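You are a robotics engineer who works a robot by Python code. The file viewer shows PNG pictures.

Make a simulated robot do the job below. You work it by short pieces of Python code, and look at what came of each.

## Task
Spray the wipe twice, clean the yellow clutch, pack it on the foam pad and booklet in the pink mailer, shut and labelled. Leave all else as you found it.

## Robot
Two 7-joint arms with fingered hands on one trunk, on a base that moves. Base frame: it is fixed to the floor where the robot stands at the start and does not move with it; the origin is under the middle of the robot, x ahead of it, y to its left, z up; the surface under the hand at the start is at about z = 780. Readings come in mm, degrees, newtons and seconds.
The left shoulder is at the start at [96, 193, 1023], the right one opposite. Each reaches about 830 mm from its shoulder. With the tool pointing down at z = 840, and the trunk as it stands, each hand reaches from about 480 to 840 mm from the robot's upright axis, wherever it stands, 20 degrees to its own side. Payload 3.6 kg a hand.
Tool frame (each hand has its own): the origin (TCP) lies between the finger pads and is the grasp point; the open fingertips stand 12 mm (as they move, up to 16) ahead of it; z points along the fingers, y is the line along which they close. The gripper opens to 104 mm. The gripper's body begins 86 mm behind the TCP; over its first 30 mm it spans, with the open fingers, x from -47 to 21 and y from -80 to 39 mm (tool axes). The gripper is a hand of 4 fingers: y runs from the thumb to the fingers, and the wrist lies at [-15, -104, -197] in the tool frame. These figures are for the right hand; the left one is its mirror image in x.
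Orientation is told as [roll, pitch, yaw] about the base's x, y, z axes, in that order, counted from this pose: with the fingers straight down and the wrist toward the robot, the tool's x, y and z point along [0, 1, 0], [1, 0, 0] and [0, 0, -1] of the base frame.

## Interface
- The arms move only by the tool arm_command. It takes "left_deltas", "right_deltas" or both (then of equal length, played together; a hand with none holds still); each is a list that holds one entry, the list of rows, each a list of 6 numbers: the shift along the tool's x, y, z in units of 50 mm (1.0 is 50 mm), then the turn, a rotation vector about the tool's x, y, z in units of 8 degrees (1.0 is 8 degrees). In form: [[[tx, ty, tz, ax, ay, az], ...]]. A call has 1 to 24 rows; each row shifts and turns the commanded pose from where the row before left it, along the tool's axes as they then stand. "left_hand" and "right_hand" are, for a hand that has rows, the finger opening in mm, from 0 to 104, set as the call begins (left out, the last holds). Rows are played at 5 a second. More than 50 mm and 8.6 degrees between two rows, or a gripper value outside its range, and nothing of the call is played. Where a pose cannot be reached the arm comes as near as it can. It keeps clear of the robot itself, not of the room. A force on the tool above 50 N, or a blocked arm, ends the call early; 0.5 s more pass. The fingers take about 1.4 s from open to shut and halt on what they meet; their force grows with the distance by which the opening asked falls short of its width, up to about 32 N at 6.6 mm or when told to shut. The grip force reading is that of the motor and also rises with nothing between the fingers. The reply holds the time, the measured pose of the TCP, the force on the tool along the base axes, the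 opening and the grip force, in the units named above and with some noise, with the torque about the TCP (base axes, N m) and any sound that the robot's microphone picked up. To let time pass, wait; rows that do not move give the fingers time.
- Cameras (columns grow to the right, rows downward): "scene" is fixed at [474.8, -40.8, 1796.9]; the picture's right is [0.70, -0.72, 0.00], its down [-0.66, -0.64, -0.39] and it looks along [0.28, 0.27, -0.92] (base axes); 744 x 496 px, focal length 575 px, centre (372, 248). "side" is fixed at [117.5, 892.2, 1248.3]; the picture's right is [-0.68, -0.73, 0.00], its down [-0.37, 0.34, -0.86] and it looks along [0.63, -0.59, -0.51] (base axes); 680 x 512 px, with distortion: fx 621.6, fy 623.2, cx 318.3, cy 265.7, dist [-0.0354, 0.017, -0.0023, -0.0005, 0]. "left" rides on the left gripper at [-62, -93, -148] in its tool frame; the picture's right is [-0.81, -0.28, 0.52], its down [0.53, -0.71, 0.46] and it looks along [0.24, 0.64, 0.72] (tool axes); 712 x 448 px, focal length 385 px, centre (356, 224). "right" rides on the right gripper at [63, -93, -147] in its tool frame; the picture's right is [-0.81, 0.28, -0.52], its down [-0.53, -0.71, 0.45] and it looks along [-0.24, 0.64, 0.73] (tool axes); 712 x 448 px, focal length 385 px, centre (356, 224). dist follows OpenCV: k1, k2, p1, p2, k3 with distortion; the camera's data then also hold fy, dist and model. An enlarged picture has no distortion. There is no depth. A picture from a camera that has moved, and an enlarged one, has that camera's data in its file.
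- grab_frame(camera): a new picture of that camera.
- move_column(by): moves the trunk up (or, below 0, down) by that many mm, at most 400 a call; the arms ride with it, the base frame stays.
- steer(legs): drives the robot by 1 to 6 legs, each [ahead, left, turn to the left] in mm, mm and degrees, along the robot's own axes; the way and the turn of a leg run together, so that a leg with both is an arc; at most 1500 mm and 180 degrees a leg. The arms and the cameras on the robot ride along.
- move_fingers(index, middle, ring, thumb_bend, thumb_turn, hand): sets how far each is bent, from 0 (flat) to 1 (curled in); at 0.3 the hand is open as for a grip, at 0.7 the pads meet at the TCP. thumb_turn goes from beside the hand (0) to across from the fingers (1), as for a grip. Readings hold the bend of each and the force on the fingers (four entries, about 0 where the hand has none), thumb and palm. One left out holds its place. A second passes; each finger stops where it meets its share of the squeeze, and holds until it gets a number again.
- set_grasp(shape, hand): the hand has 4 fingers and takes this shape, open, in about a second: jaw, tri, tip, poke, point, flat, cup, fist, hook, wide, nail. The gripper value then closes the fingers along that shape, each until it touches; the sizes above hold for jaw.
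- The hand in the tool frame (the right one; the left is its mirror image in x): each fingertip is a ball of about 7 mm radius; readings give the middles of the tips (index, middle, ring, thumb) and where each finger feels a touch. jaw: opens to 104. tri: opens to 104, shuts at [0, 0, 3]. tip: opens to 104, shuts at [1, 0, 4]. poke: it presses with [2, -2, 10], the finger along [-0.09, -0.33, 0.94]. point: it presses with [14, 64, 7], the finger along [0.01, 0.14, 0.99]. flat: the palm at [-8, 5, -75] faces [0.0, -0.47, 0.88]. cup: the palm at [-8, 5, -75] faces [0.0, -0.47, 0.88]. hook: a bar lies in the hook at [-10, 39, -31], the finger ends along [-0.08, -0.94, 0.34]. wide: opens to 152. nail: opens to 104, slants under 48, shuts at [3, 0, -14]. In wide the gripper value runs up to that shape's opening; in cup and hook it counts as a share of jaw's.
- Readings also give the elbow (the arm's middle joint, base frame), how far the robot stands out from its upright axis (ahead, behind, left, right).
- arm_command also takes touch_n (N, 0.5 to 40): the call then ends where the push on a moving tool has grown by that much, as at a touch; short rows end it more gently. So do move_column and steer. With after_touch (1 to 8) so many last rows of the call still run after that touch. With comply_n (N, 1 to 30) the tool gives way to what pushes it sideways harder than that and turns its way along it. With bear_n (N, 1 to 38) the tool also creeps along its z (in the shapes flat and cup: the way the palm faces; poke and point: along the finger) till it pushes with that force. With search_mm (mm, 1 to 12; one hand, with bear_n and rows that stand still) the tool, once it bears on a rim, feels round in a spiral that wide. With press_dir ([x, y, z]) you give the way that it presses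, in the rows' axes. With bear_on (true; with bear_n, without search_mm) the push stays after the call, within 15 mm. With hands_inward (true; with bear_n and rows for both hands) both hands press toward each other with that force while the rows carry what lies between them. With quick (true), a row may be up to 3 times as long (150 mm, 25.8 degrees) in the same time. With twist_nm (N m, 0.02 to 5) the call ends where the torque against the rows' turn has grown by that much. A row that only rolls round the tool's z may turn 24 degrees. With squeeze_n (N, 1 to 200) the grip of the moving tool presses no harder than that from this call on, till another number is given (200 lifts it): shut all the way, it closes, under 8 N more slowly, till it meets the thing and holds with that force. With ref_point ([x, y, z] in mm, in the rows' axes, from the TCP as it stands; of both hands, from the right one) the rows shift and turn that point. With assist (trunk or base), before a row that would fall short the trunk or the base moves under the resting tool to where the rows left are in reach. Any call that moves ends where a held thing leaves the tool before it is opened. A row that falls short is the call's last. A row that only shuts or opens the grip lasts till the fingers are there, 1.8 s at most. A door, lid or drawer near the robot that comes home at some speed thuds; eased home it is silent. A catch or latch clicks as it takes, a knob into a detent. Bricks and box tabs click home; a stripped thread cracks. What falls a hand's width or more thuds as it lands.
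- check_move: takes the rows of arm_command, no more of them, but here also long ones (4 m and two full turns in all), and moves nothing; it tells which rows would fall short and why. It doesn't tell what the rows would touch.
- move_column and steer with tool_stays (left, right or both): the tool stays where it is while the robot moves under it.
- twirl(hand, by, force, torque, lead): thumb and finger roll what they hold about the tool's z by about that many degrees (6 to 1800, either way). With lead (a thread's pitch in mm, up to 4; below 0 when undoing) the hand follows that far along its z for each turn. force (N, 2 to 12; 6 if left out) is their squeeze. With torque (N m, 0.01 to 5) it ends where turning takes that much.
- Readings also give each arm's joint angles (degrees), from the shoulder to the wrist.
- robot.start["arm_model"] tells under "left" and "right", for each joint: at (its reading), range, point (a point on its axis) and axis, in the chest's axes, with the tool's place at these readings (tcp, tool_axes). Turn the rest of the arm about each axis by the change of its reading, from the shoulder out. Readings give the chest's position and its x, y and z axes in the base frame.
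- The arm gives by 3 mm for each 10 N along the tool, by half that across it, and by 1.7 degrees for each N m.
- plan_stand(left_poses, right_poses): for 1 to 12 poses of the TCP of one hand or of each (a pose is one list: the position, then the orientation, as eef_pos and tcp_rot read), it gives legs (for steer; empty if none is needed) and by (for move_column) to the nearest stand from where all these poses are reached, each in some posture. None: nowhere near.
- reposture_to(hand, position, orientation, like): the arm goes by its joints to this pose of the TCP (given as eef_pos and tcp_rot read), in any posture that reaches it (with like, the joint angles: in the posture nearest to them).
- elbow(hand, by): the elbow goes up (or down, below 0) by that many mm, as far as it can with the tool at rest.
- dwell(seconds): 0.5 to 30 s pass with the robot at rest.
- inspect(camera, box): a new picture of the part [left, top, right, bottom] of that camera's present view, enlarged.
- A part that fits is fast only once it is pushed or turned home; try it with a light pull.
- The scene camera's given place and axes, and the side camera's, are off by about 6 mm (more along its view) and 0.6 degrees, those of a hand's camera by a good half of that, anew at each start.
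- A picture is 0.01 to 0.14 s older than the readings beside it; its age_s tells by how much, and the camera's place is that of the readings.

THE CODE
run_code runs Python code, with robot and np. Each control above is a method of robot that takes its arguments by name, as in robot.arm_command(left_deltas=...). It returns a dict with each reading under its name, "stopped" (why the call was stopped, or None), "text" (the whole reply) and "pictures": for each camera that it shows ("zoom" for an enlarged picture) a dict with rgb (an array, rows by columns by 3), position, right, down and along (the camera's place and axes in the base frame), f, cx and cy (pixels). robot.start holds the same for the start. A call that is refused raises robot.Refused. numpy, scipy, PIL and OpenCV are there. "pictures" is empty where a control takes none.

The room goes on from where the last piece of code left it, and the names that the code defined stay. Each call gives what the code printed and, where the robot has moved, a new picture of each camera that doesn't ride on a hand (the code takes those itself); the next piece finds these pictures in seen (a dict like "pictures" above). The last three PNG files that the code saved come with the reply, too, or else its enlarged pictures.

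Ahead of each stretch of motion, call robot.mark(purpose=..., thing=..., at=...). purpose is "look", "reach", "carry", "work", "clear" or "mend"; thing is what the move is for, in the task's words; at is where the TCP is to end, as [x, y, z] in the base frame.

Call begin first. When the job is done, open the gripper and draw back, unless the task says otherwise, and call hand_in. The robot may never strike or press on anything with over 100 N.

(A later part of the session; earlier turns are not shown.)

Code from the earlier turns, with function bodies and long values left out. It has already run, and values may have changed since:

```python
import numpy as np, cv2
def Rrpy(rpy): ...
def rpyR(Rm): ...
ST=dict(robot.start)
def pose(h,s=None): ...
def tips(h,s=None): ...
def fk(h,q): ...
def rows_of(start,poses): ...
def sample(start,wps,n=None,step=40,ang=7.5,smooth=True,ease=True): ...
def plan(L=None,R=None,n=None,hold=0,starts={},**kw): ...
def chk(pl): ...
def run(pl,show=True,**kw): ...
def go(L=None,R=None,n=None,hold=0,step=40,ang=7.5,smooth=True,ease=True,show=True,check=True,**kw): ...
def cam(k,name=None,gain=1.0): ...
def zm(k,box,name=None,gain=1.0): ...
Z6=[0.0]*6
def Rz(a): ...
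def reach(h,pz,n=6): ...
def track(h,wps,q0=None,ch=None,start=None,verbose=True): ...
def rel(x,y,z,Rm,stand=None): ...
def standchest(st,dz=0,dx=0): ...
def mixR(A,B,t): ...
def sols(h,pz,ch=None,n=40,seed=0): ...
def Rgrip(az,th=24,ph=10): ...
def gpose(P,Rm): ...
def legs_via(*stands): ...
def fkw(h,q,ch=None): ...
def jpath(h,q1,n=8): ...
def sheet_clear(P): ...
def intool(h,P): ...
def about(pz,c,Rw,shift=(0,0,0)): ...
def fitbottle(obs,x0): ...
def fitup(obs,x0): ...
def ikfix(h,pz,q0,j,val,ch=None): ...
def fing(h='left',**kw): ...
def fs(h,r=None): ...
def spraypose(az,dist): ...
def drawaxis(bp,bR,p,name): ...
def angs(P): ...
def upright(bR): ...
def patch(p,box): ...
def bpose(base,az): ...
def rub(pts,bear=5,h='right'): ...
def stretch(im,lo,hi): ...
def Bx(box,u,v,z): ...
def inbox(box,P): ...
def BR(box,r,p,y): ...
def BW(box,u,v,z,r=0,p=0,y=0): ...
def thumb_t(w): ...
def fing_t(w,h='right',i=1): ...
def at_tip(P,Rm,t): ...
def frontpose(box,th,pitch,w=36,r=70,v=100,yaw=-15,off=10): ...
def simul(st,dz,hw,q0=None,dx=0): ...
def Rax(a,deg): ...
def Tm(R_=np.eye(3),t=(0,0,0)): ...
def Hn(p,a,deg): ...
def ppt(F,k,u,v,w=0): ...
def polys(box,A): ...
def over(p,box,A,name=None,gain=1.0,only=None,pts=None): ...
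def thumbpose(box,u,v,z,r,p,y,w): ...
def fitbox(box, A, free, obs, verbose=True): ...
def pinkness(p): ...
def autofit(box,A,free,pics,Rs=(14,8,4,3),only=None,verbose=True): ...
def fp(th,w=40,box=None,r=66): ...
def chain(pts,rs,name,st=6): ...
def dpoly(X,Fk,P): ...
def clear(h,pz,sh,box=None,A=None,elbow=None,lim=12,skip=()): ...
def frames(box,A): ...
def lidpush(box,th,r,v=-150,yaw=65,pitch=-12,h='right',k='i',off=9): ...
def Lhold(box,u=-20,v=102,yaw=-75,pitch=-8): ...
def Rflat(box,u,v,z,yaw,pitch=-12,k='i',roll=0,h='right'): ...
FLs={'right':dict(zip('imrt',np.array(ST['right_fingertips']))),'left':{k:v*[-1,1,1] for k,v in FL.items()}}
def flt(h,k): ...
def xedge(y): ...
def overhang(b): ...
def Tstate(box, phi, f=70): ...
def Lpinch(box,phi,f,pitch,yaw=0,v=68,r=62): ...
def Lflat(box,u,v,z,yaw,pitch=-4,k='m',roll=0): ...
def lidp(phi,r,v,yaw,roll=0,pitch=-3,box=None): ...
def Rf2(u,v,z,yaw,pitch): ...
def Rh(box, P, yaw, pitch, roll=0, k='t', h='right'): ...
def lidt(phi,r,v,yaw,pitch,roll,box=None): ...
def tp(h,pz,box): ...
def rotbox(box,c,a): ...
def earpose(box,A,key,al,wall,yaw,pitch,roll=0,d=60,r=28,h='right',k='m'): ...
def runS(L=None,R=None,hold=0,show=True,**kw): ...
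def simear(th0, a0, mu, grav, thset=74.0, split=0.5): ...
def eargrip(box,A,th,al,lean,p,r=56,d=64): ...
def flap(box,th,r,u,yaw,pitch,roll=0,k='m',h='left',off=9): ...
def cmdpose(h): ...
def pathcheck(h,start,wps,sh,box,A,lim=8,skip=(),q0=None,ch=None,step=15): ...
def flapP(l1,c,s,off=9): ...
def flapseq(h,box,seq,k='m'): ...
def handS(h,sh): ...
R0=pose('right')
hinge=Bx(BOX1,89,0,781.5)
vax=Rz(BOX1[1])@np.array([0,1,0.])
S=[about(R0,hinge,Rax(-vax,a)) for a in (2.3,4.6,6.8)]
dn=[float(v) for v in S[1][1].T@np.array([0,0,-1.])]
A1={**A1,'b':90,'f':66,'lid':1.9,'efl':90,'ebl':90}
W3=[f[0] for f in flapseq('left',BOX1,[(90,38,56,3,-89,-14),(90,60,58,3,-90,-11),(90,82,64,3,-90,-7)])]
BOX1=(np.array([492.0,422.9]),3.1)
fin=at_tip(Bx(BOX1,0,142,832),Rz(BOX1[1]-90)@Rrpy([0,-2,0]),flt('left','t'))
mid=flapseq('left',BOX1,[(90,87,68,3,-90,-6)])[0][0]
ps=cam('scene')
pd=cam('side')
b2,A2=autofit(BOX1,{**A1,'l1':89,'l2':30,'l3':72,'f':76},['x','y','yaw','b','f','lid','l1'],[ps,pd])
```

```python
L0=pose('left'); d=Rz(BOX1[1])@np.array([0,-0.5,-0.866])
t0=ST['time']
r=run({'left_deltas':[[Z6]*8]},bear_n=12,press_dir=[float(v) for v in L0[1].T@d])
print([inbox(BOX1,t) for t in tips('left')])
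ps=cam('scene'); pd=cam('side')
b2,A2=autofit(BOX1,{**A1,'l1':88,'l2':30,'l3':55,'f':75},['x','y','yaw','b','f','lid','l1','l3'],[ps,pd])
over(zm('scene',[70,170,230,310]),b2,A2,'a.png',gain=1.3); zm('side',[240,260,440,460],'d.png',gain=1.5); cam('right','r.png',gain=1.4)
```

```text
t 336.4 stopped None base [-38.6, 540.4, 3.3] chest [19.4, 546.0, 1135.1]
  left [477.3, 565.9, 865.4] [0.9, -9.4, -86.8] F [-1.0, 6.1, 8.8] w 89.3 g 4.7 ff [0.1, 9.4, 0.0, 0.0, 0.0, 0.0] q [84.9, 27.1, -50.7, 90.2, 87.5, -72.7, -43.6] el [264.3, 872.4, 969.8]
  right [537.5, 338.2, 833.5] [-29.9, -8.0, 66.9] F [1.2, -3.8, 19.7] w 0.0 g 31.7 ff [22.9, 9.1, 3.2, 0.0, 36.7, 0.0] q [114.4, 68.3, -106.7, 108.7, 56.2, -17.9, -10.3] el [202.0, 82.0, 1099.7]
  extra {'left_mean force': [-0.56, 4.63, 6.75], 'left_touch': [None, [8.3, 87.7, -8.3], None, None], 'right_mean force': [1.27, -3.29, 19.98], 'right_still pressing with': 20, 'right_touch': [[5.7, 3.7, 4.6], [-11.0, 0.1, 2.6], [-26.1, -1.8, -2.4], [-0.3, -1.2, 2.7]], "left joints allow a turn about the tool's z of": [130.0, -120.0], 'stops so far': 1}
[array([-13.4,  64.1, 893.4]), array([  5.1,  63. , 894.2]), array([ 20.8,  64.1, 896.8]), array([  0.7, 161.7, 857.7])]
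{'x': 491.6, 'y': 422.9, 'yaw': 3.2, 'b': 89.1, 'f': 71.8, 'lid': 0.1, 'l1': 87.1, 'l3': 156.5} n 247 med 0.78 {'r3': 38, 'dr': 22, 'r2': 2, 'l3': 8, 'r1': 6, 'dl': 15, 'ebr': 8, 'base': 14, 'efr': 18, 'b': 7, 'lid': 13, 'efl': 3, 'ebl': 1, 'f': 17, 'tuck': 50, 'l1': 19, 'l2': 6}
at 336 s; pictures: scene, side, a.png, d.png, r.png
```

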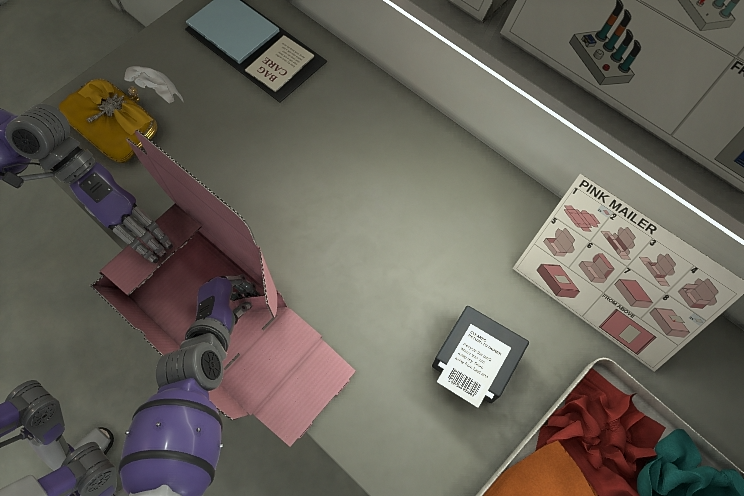

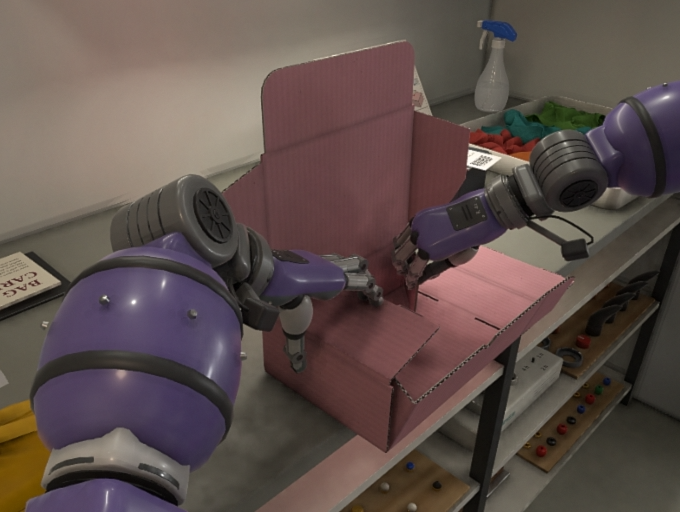

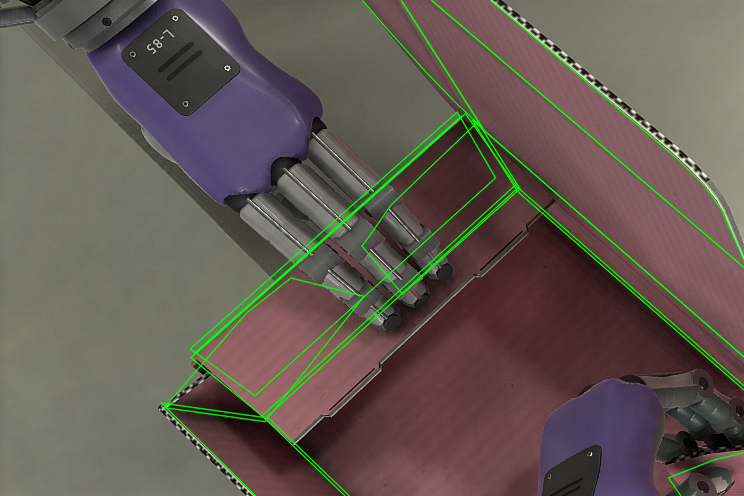

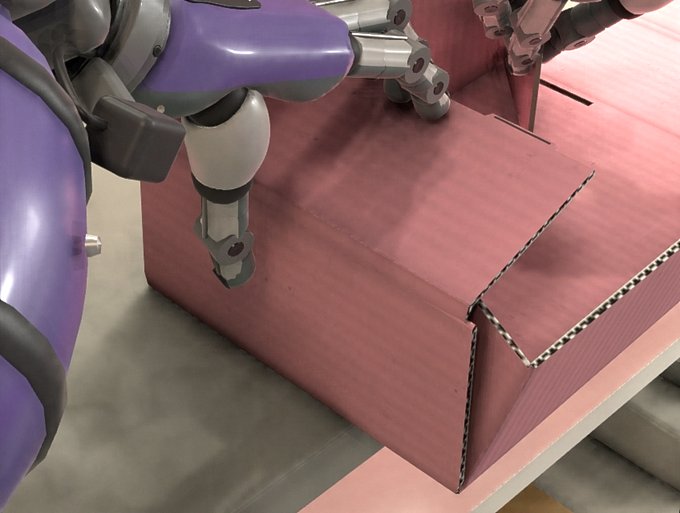

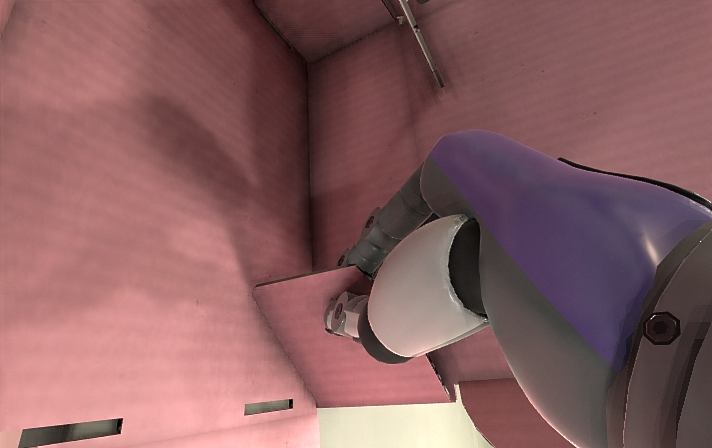

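```python
from scipy.optimize import brentq
BOX1=(np.array([491.6,422.7]),3.2)
def poseT(box,T,yaw,phi,h='left',hinge=(129.5,870.0),roll=0):
    s=1 if h=='left' else -1
    a=np.radians(phi); nrm=np.array([np.sin(a),-np.cos(a)])
    def mk(p): return at_tip(Bx(box,*T),Rz(box[1]+yaw)@Rax([s,0,0],roll)@Rrpy([0,p,0]),flt(h,'t'))
    def f(p):
        pz=mk(p); P=np.array([inbox(box,pz[0]+pz[1]@flt(h,k)) for k in 'imr']); P[:,1]*=s
        return ((P[:,1:]-np.array(hinge))@nrm).min()-9
    return mk(brentq(f,-45,35))
seqT=[((-55,162,853),-73,161,72),((-108,156,849),-55,161,72),((-131,136,846),-39,161,72),((-126,116,845),-27,161,72),((-102,114,845),-26,163,87),((-102,114,843),-26,190,87),((-110,131,843),-38,188,80),((-99,149,842),-52,188,80),((-52,147,838),-72,190,80),((0,143,833),-90,193,80)]
q=np.array(ST['left_joint angles']); PT=[]
for T,yaw,phi,fw in seqT:
    pz=poseT(BOX1,T,yaw,phi); PT.append(pz); q,pts=track('left',[pz],q0=q,start=PT[-2] if len(PT)>1 else pose('left'),verbose=False)
    A={**A1,'l1':88,'l2':30,'l3':phi-118,'f':fw}
    print(T,yaw,'pitch',round(rpyR(pz[1])[1]),[np.round(inbox(BOX1,pz[0]+pz[1]@flt('left',k))).tolist() for k in 'ir'],q,clear('left',pz,'L',BOX1,A,pts[3],lim=6))
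chk(plan(L=PT[:6],step=22,ang=7))
```

```text
(-55, 162, 853) -73 pitch -16 [[-43.0, 73.0, 900.0], [-10.0, 82.0, 903.0]] [ 72.   38.  -48.  114.4  73.1 -58.2 -18.2] ['l3:i -1', 'l3:m -2', 'l3:r 5']
(-108, 156, 849) -55 pitch -18 [[-70.0, 76.0, 898.0], [-41.0, 95.0, 901.0]] [ 60.6  39.4 -47.8 133.6  40.6 -60.8  14.7] ['l3:i -2', 'l3:m -0']
(-131, 136, 846) -39 pitch -21 [[-74.0, 72.0, 899.0], [-52.0, 98.0, 903.0]] [ 51.   30.  -50.8 141.   10.9 -72.9  30.6] ['l3:i -2', 'l3:m 1']
(-126, 116, 845) -27 pitch -23 [[-59.0, 66.0, 901.0], [-43.0, 96.0, 905.0]] [ 47.7  19.9 -55.2 138.8  -8.2 -81.   36.4] ['l3:i -2', 'l3:m 2']
(-102, 114, 845) -26 pitch -21 [[-33.0, 64.0, 899.0], [-17.0, 95.0, 903.0]] [ 51.   18.  -53.  134.5  -4.6 -81.6  35.8] ['f:t 4', 'l3:i -2', 'l3:m 1']
(-102, 114, 843) -26 pitch -5 [[-22.0, 59.0, 872.0], [-5.0, 89.0, 874.0]] [ 59.2  10.7 -49.  127.1   9.6 -98.6  32.3] ['f:t 4', 'l3:i 5', 'l3:m -0', 'l3:r 2']
(-110, 131, 843) -38 pitch -6 [[-44.0, 61.0, 873.0], [-21.0, 87.0, 876.0]] [ 58.   17.5 -45.6 130.7  21.2 -91.8  23.6] ['f:t 5', 'l3:i 4', 'l3:m -0', 'l3:r 3']
(-99, 149, 842) -52 pitch -7 [[-52.0, 65.0, 874.0], [-24.0, 85.0, 876.0]] [ 59.6  24.2 -41.3 128.   38.  -82.9   9.8] ['l3:i 3', 'l3:m -0', 'l3:r 3']
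(-52, 147, 838) -72 pitch -6 [[-36.0, 52.0, 868.0], [-3.0, 61.0, 871.0]] [ 68.9  24.3 -41.4 110.5  60.3 -77.4 -16. ] ['efl:t 5', 'l1:t 0', 'l3:i 3', 'l3:m -0', 'l3:r 4']
(0, 143, 833) -90 pitch -5 [[-14.0, 47.0, 862.0], [20.0, 45.0, 865.0]] [ 79.1  18.7 -43.3  87.5  75.7 -80.9 -43.4] ['efl:t 5', 'l1:t -1', 'l3:i 3', 'l3:m 2']
14 rows: every row is in reach
left fingertips at the last pose, as now bent (base frame): [[467.0, 478.0, 864.0], [475.0, 493.0, 864.0], [481.0, 509.0, 867.0], [381.0, 531.0, 837.0]]
at 336 s; pictures: scene, side
```

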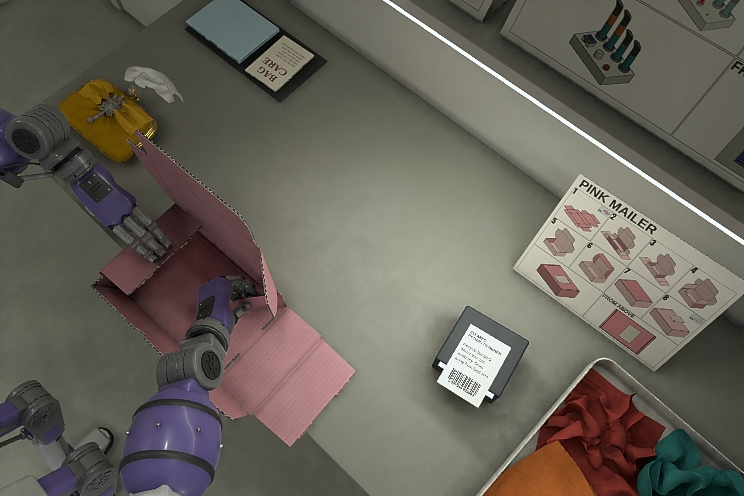

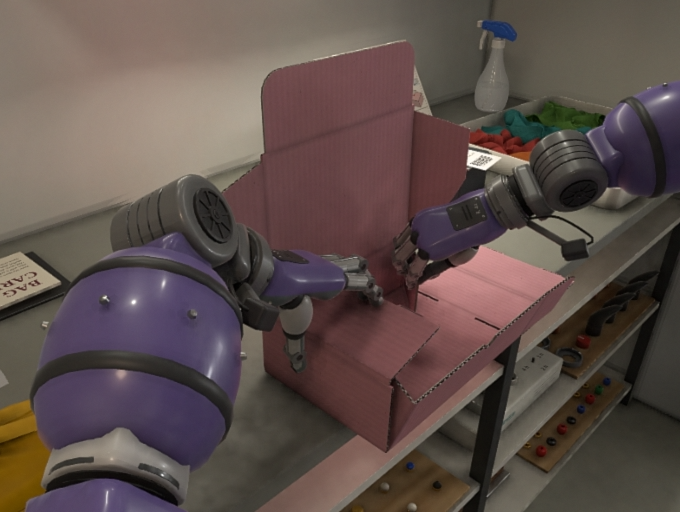

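```python
Lc=cmdpose('left'); Lc=(Lc[0]+[0,-1,-2],Lc[1])
robot.mark(purpose='work',thing='pink mailer: push the front wall upright with the thumb',at=[float(v) for v in PT[4][0]])
first=(pose('left')[0]+Rz(BOX1[1])@np.array([-6,4,7.]),pose('left')[1])
pl=plan(L=[first]+PT[:4],starts={'left':Lc},step=22,ang=7); chk(pl); r=run(pl)
print('err',pose('left')[0]-PT[3][0],rpyR(PT[3][1]),[inbox(BOX1,t) for t in tips('left')])
ps=cam('scene'); pd=cam('side')
b2,A2=autofit(BOX1,{**A1,'l1':88,'l2':30,'l3':43,'f':72},['x','y','yaw','b','f','lid'],[ps,pd])
over(zm('scene',[50,190,210,330]),b2,A2,'a.png',gain=1.3); cam('left','l.png',gain=1.4)
```

```text
11 rows: every row is in reach
left fingertips at the last pose, as now bent (base frame): [[430.0, 485.0, 901.0], [438.0, 500.0, 901.0], [444.0, 516.0, 903.0], [357.0, 533.0, 843.0]]
t 339.1 stopped None base [-38.7, 540.4, 3.3] chest [19.5, 545.8, 1136.7]
  left [366.9, 519.2, 857.2] [-0.1, -22.6, -23.9] F [-1.2, 1.2, 0.5] w 89.6 g 1.0 ff [1.4, 0.0, 0.2, 0.0, 0.0, 0.1] q [46.3, 19.3, -53.8, 139.0, -8.0, -80.9, 34.7] el [116.8, 825.1, 836.8]
  right [537.5, 338.2, 833.4] [-29.9, -8.0, 66.9] F [1.5, -2.7, 19.8] w 0.0 g 31.9 ff [23.0, 9.4, 3.3, 0.0, 37.0, 0.0] q [114.4, 68.4, -106.7, 108.8, 56.1, -18.0, -10.2] el [202.0, 82.0, 1099.7]
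  extra {'left_touch': [[-8.0, 81.6, -9.9], None, None, None], 'right_still pressing with': 20, 'right_touch': [[6.2, 4.2, 4.4], [-10.3, 0.7, 2.5], [-25.5, -2.7, -1.5], [-0.3, -0.6, 3.0]], "left joints allow a turn about the tool's z of": [320.0, -80.0], 'stops so far': 1}
err [-1.2  0.3  1.4] [  0.  -22.9 -23.8] [array([-58.8,  65.3, 902.7]), array([-50.3,  81.5, 900.7]), array([-43.7,  96.1, 905.5]), array([-129.7,  117.3,  845.4])]
{'x': 492.3, 'y': 423.9, 'yaw': 3.1, 'b': 89.5, 'f': 71.0, 'lid': -0.2} n 266 med 1.04 {'r3': 39, 'dr': 20, 'r2': 2, 'l3': 9, 'r1': 6, 'dl': 26, 'ebr': 8, 'base': 14, 'efr': 18, 'b': 7, 'lid': 14, 'efl': 1, 'ebl': 5, 'f': 15, 'tuck': 49, 'l1': 24, 'l2': 9}
at 339 s; pictures: scene, side, a.png, l.png
```

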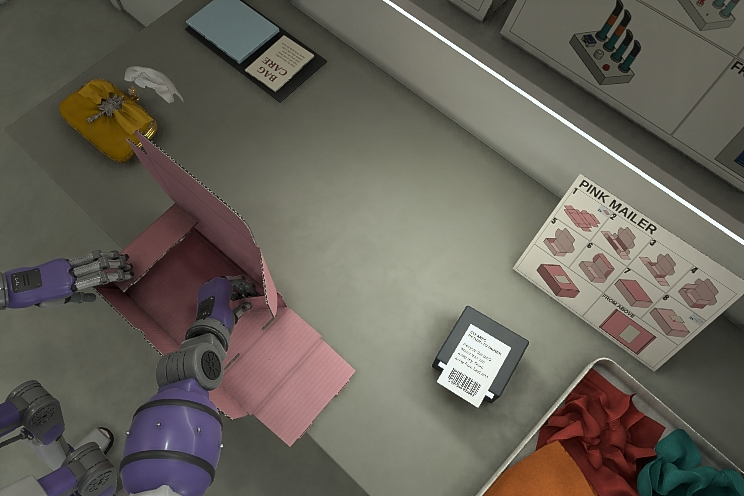

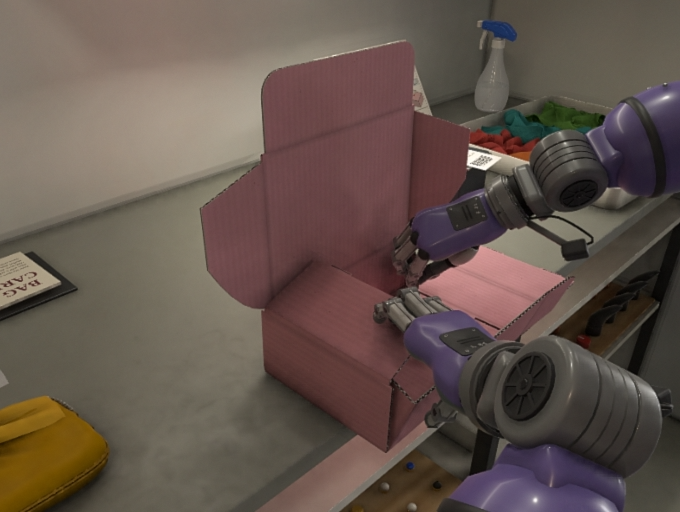

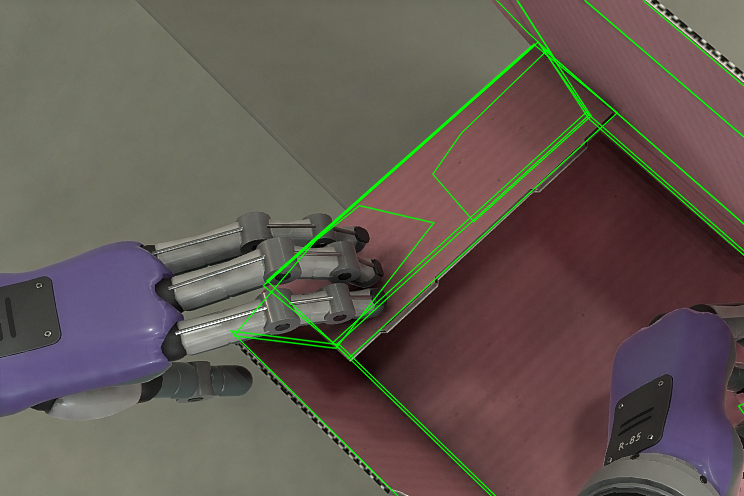

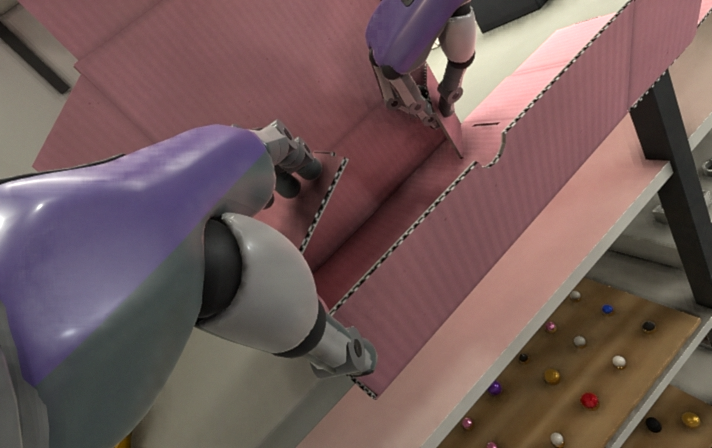

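```python
BOX1=(np.array([492.0,423.2]),3.15)
PT[4]=poseT(BOX1,(-101.5,114,845),-26,163); PT[5]=poseT(BOX1,(-101.5,114,843),-26,192)
S=sample(pose('left'),[PT[4]],step=10,ease=False)+sample(PT[4],[PT[5]],step=10,ang=4.5,ease=False)
r=runS(L=S,touch_n=9)
print([inbox(BOX1,t) for t in tips('left')])
ps=cam('scene'); pd=cam('side')
b2,A2=autofit(BOX1,{**A1,'l1':88,'l2':40,'l3':62,'f':87},['x','y','yaw','b','f','lid','l1'],[ps,pd])
over(zm('scene',[50,190,210,330]),b2,A2,'a.png',gain=1.3); cam('left','l.png',gain=1.4); zm('side',[250,270,450,460],'d.png',gain=1.5)
```

```text
t 341.4 stopped None base [-38.6, 540.4, 3.3] chest [19.3, 545.8, 1136.4]
  left [396.0, 516.8, 847.6] [0.4, -4.4, -23.2] F [-0.9, -0.5, 3.8] w 97.3 g 1.9 ff [0.1, 3.2, 0.0, 0.0, 0.1, 0.1] q [61.7, 12.4, -50.8, 126.3, 12.1, -98.2, 34.7] el [199.9, 792.3, 867.2]
  right [537.4, 338.1, 833.4] [-29.9, -8.0, 66.9] F [2.5, -4.3, 20.0] w 0.0 g 31.8 ff [22.8, 9.2, 3.4, 0.0, 36.7, 0.0] q [114.5, 68.4, -106.7, 108.8, 56.2, -18.0, -10.3] el [202.0, 82.0, 1099.7]
  extra {'left_touch': [None, [15.6, 88.5, -6.8], None, None], 'right_still pressing with': 20, 'right_touch': [[6.2, 3.7, 4.4], [-10.9, 1.6, 2.4], [-26.3, -2.1, -2.1], [-0.7, -0.8, 3.6]], "left joints allow a turn about the tool's z of": [230.0, -60.0], 'stops so far': 1}
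[array([-20.6,  57.9, 867.4]), array([-12.1,  71.5, 868.1]), array([ -4.9,  87.2, 871.8]), array([-104.2,  127.3,  843.9])]
{'x': 492.9, 'y': 423.9, 'yaw': 3.1, 'b': 90.0, 'f': 84.1, 'lid': -0.7, 'l1': 88.0} n 222 med 0.7 {'r3': 22, 'dr': 20, 'r2': 2, 'l3': 7, 'r1': 5, 'dl': 26, 'ebr': 8, 'base': 10, 'efr': 7, 'b': 7, 'lid': 14, 'efl': 1, 'ebl': 5, 'f': 10, 'tuck': 50, 'l1': 21, 'l2': 7}
at 341 s; pictures: scene, side, a.png, l.png, d.png
```

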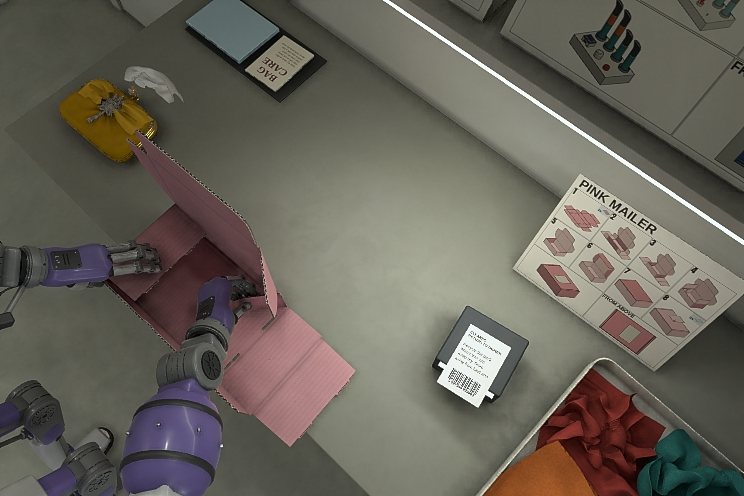

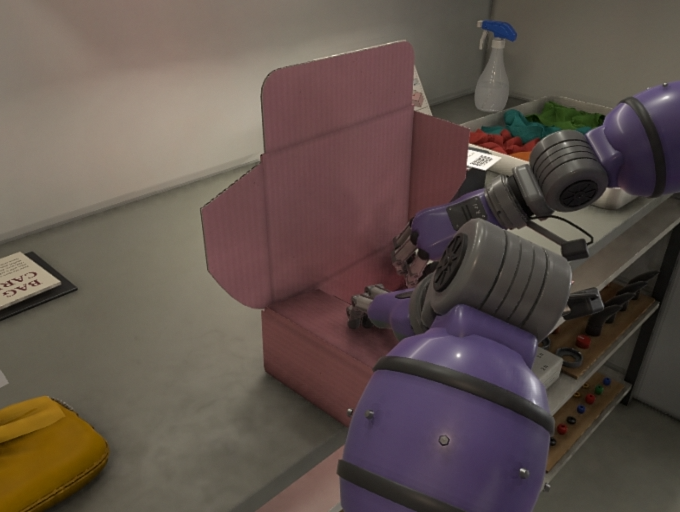

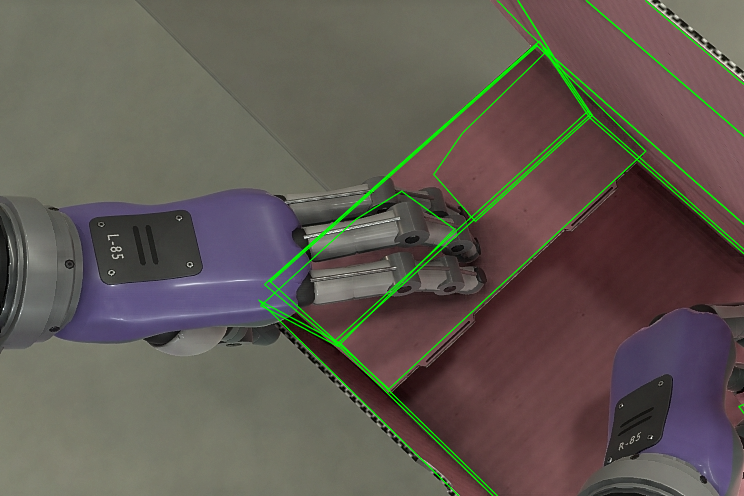

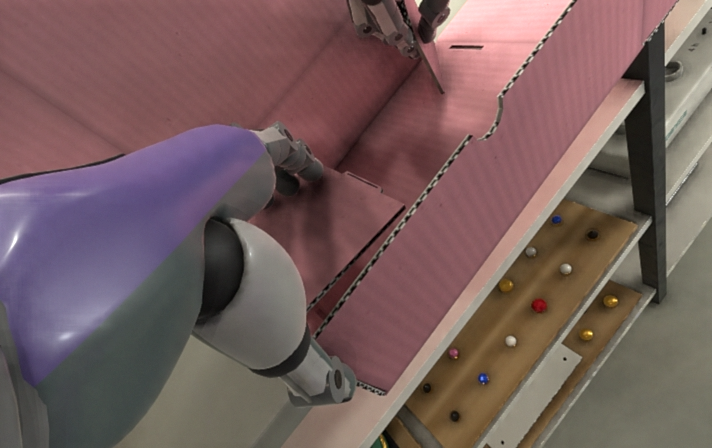

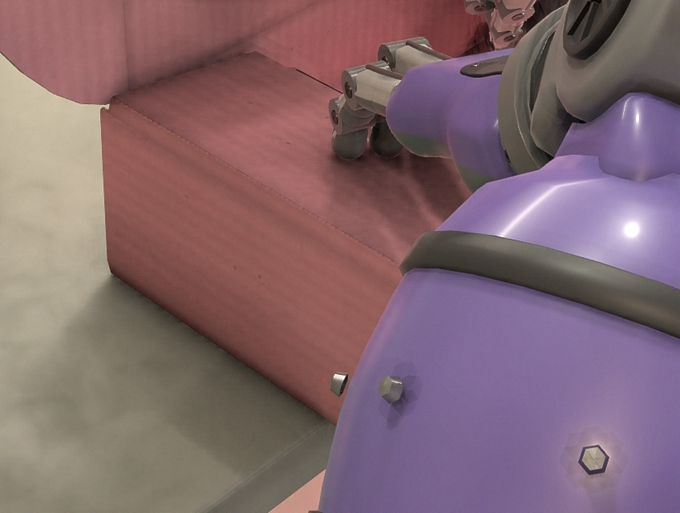

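```python
fs('left')
FLs['left']=dict(zip('imrt',[np.array(t,float) for t in ST['left_fingertips']]))
BOX1=(np.array([492.6,423.6]),3.1)
seqT2=[((-107,140,843),-37,191),((-92,150,842),-52,191),((-50,147,838),-72,192),((-2,143.5,834),-90,194)]
q=np.array(ST['left_joint angles']); PT2=[]
for T,yaw,phi in seqT2:
    pz=poseT(BOX1,T,yaw,phi); PT2.append(pz); q,pts=track('left',[pz],q0=q,start=PT2[-2] if len(PT2)>1 else pose('left'),verbose=False)
    A={**A1,'l1':88,'l2':40,'l3':phi-128,'f':82}
    print(T,yaw,'pitch',round(rpyR(pz[1])[1]),[np.round(inbox(BOX1,pz[0]+pz[1]@flt('left',k))).tolist() for k in 'imr'],q)
chk(plan(L=PT2,step=22,ang=7))
```

```text
t 341.4 tips [[-5.4, 82.2, -13.6], [10.6, 83.8, -14.0], [27.9, 83.6, -17.6], [19.6, -25.0, 1.9]] bend [0.14, 0.15, 0.12, 0.11, 1.0] ff [0.1, 3.2, 0.0, 0.0, 0.1, 0.1] touch [None, [15.6, 88.5, -6.8], None, None] F None {}
(-107, 140, 843) -37 pitch -4 [[-38.0, 56.0, 867.0], [-27.0, 68.0, 867.0], [-17.0, 82.0, 871.0]] [ 61.3  17.6 -48.3 128.2  22.2 -92.2  26.7]
(-92, 150, 842) -52 pitch -4 [[-47.0, 51.0, 865.0], [-33.0, 60.0, 866.0], [-20.0, 71.0, 869.0]] [ 63.9  22.5 -45.3 124.5  38.2 -84.3  12.2]
(-50, 147, 838) -72 pitch -4 [[-41.0, 38.0, 860.0], [-25.0, 42.0, 861.0], [-9.0, 48.0, 864.0]] [ 71.3  23.  -45.2 109.8  58.6 -78.4 -13. ]
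(-2, 143.5, 834) -90 pitch -4 [[-27.0, 38.0, 856.0], [-11.0, 36.0, 857.0], [6.0, 36.0, 860.0]] [ 79.4  19.  -46.   90.2  74.4 -80.4 -40.1]
11 rows: every row is in reach
left fingertips at the last pose, as now bent (base frame): [[464.0, 461.0, 855.0], [481.0, 460.0, 855.0], [498.0, 461.0, 858.0], [484.0, 568.0, 832.0]]
at 341 s; pictures: scene, side
```

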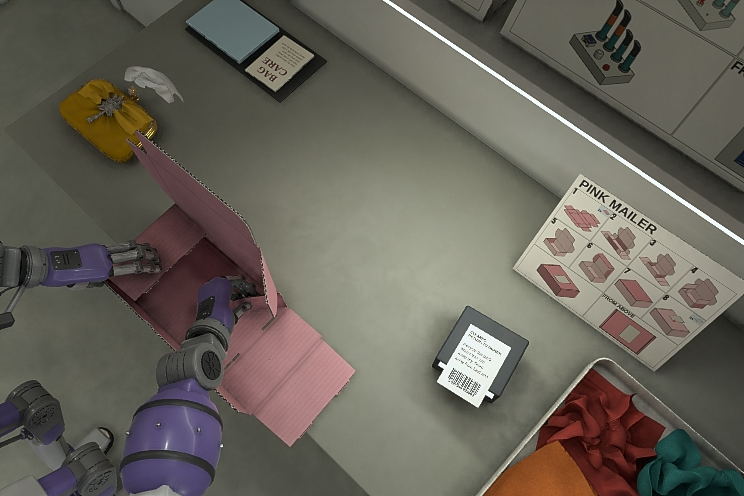

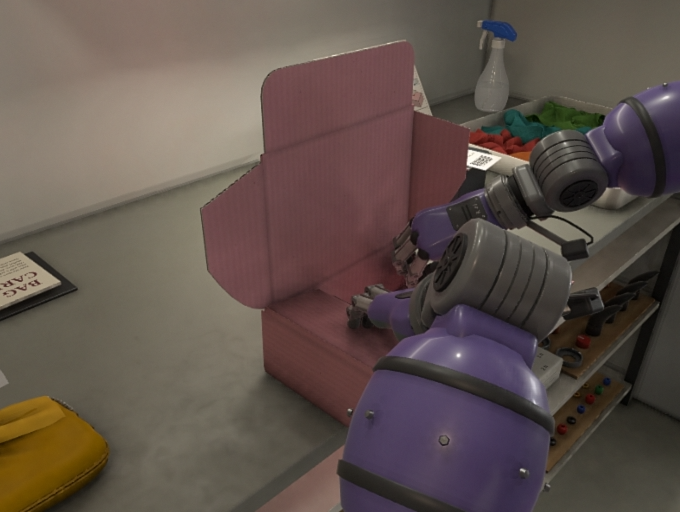

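```python
seqT2=[((-107,141,843),-37,191),((-89,155,842),-52,192),((-42,160,839),-72,193),((23,157.5,833),-90,195)]
PT2=[poseT(BOX1,T,yaw,phi,hinge=(129,868.5)) for T,yaw,phi in seqT2]
print(inbox(BOX1,PT2[-1][0]),rpyR(PT2[-1][1]))
robot.mark(purpose='work',thing='pink mailer: fold the left inner wall down',at=[float(v) for v in PT2[-1][0]])
r=go(L=PT2,step=22,ang=7)
print([inbox(BOX1,t) for t in tips('left')])
ps=cam('scene'); pd=cam('side')
b2,A2=autofit(BOX1,{**A1,'l1':88,'l2':40,'l3':66,'f':82},['x','y','yaw','b','f','lid','l1'],[ps,pd])
over(zm('scene',[70,170,230,310]),b2,A2,'a.png',gain=1.3); cam('left','l.png',gain=1.4); zm('side',[250,270,450,460],'d.png',gain=1.5)
```

```text
[  3.4 132.7 836.9] [  0.   -4.7 -86.9]
t 344.0 stopped None base [-38.7, 540.4, 3.3] chest [19.6, 545.7, 1136.4]
  left [489.3, 556.3, 836.3] [-0.6, -5.0, -87.2] F [-0.8, -0.4, 1.7] w 98.3 g 1.0 ff [0.6, 1.1, 0.0, 0.1, 0.1, 0.0] q [80.3, 17.8, -42.5, 83.0, 76.3, -82.1, -46.7] el [267.3, 825.8, 942.0]
  right [537.5, 338.2, 833.3] [-29.9, -8.0, 66.9] F [1.7, -3.4, 20.3] w 0.0 g 32.0 ff [22.8, 9.3, 3.4, 0.0, 36.9, 0.0] q [114.4, 68.4, -106.7, 108.9, 56.2, -18.0, -10.2] el [202.0, 82.0, 1099.7]
  extra {'left_touch': [[-5.6, 81.3, -9.0], [11.1, 82.1, -7.7], None, None], 'right_still pressing with': 20, 'right_touch': [[6.8, 3.9, 4.0], [-11.1, 1.0, 2.1], [-27.1, -2.7, -2.2], [-1.1, -1.4, 2.7]], "left joints allow a turn about the tool's z of": [90.0, -120.0], 'stops so far': 1}
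[array([ -2.7,  51.3, 858.2]), array([ 14.2,  50.4, 857.4]), array([ 31.5,  50.8, 860.8]), array([ 25.3, 158.4, 831.8])]
{'x': 491.3, 'y': 422.6, 'yaw': 3.2, 'b': 89.2, 'f': 85.5, 'lid': -0.0, 'l1': 87.2} n 244 med 0.99 {'r3': 41, 'dr': 23, 'r2': 2, 'l3': 7, 'r1': 10, 'dl': 15, 'ebr': 8, 'base': 12, 'efr': 17, 'b': 7, 'lid': 13, 'efl': 2, 'ebl': 1, 'f': 16, 'tuck': 50, 'l1': 15, 'l2': 5}
at 344 s; pictures: scene, side, a.png, l.png, d.png
```

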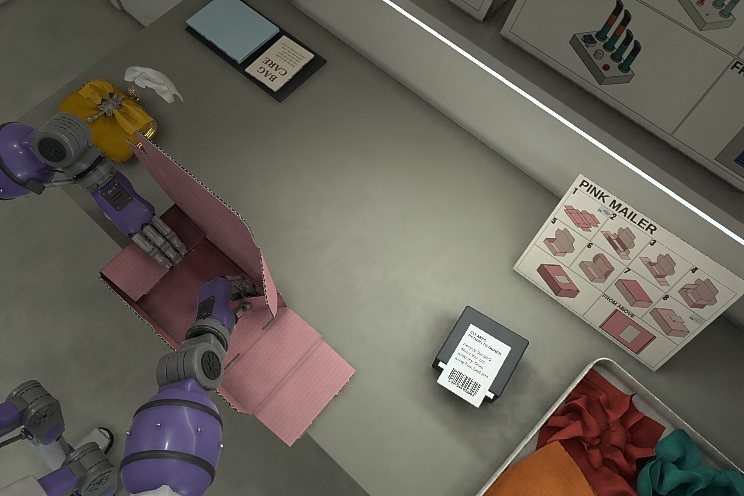

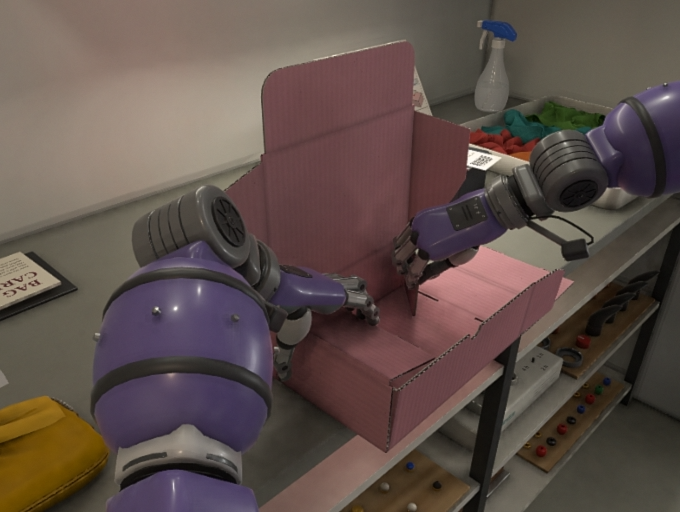

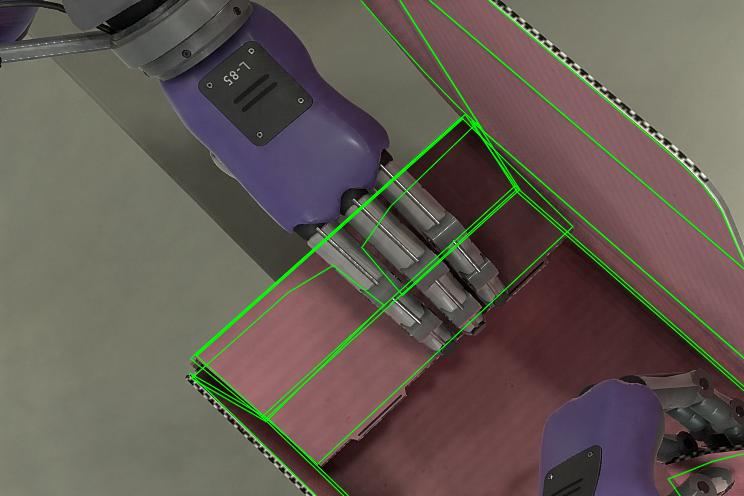

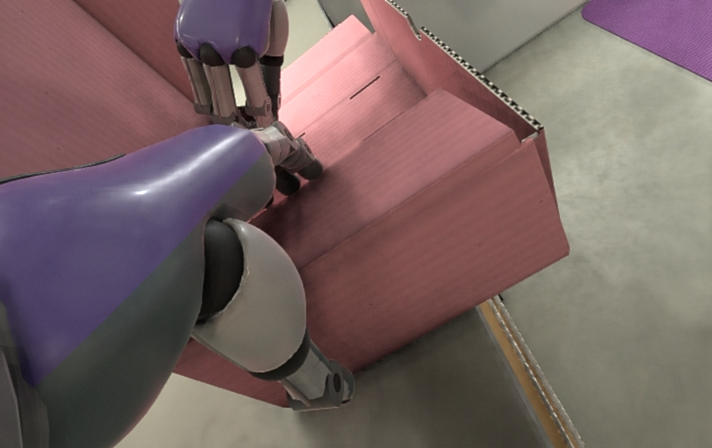

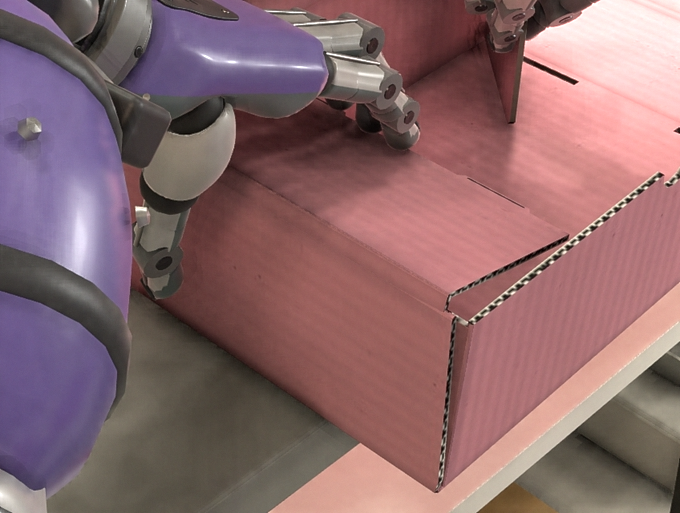

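```python
r=fing('left',index=0.7,middle=0.7,ring=0.7,thumb_bend=0.7,thumb_turn=1.0)
print(r['stopped'],r.get('heard'),[inbox(BOX1,t) for t in tips('left')], ST['left_wrist_force'],ST['right_wrist_force'])
zm('scene',[70,170,230,310],'a.png',gain=1.4); cam('right','r.png',gain=1.5); zm('side',[250,270,450,460],'d.png',gain=1.5)
```

```text
t 345.2 tips [[-12.8, 52.9, 4.3], [15.3, 54.0, 4.9], [39.3, 45.6, -0.8], [0.3, -14.1, 5.2]] bend [0.35, 0.34, 0.4, 0.7, 1.0] ff [0.0, 0.4, 2.5, 0.0, 0.0, 0.0] touch [None, [15.7, 49.0, 9.8], [39.4, 42.1, 1.6], None] F [-0.27, -2.03, 1.78] {}
None None [array([ -9.3,  79.7, 837.1]), array([ 18.8,  78.4, 836.5]), array([ 42.8,  87.2, 841.3]), array([  4. , 146.3, 830.7])] [0.4, -3.8, 0.3] [1.1, -2.5, 20.0]
at 346 s; pictures: scene, side, a.png, r.png, d.png
```

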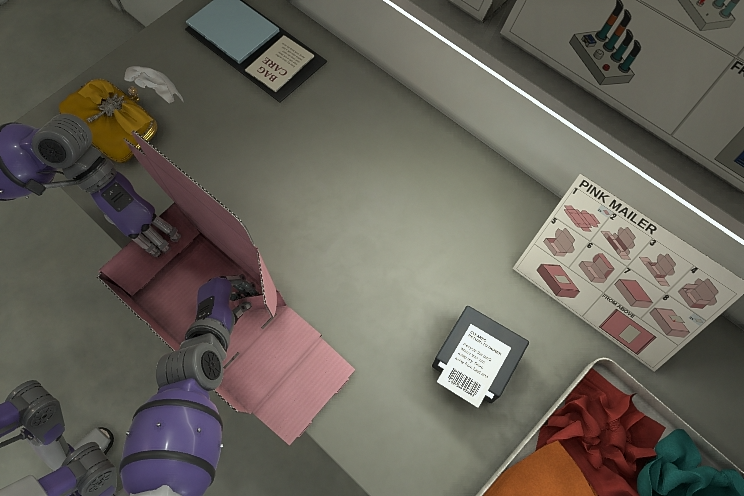

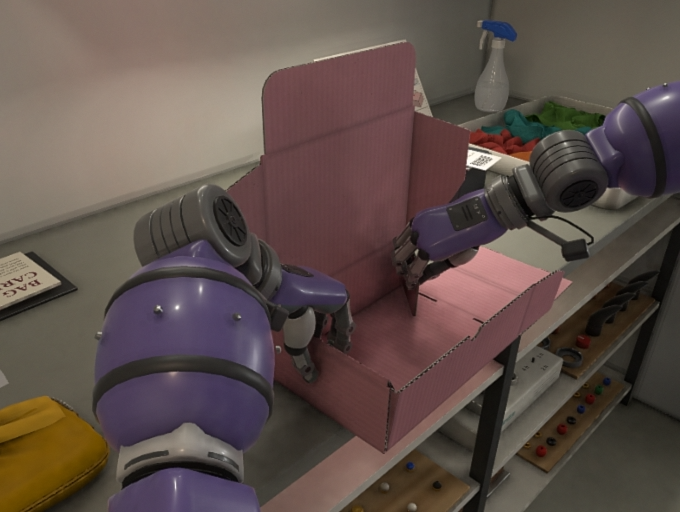

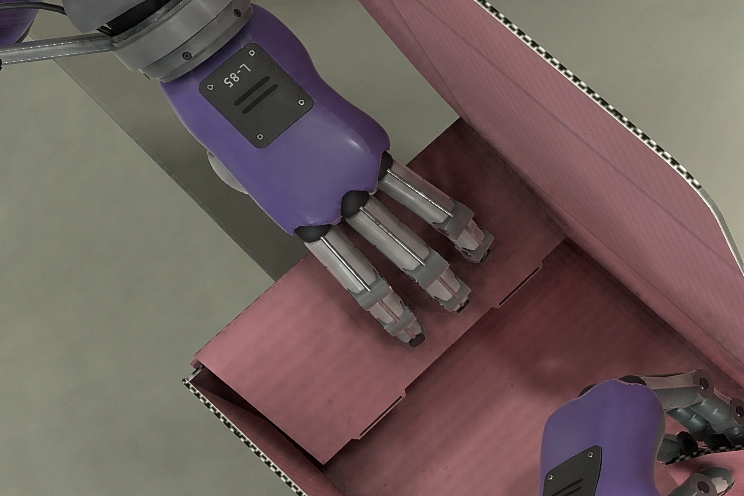

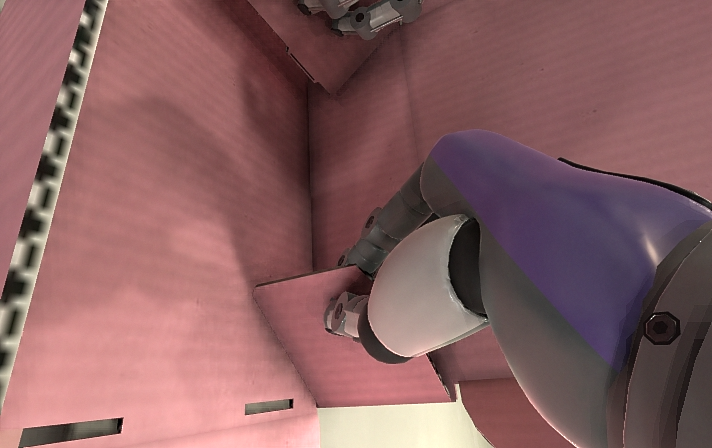

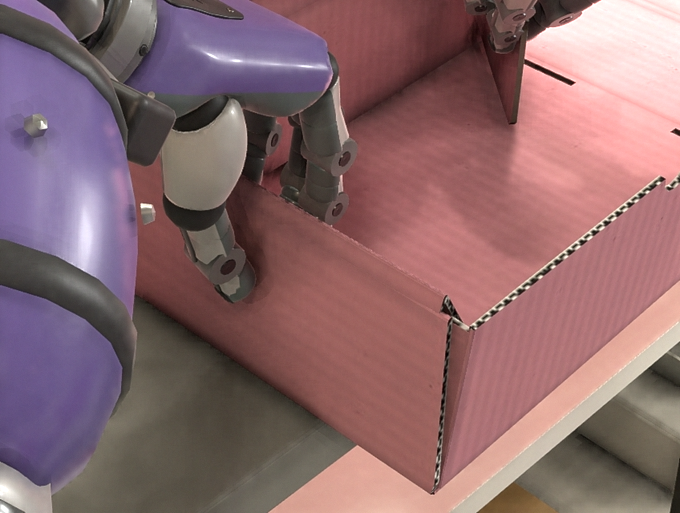

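```python
r=fing('left',index=0.7,middle=0.7,ring=0.7)
print(r['stopped'],r.get('heard'),[inbox(BOX1,t) for t in tips('left')], ST['left_wrist_force'],ST['right_wrist_force'])
zm('scene',[70,170,230,310],'a.png',gain=1.4); cam('right','r.png',gain=1.5); zm('side',[250,270,450,460],'d.png',gain=1.5)
```

```text
t 347.2 tips [[-4.2, 24.7, 6.3], [11.0, 25.0, 6.9], [29.1, 23.0, 4.5], [-1.0, -6.8, 3.1]] bend [0.54, 0.54, 0.56, 0.74, 1.0] ff [6.6, 5.4, 7.7, 0.0, 19.5, 0.0] touch [[-5.2, 21.0, 7.8], [11.0, 19.8, 9.6], [28.9, 19.1, 4.4], [-1.3, -1.9, 2.9]] F [1.67, -3.06, 0.05] {}
None None [array([  0.2, 107.5, 831.7]), array([ 15.4, 107.1, 831. ]), array([ 33.5, 109.2, 833.1]), array([  3.6, 139.2, 832.3])] [1.6, -1.8, 2.5] [0.0, -2.2, 19.8]
at 347 s; pictures: scene, side, a.png, r.png, d.png
```

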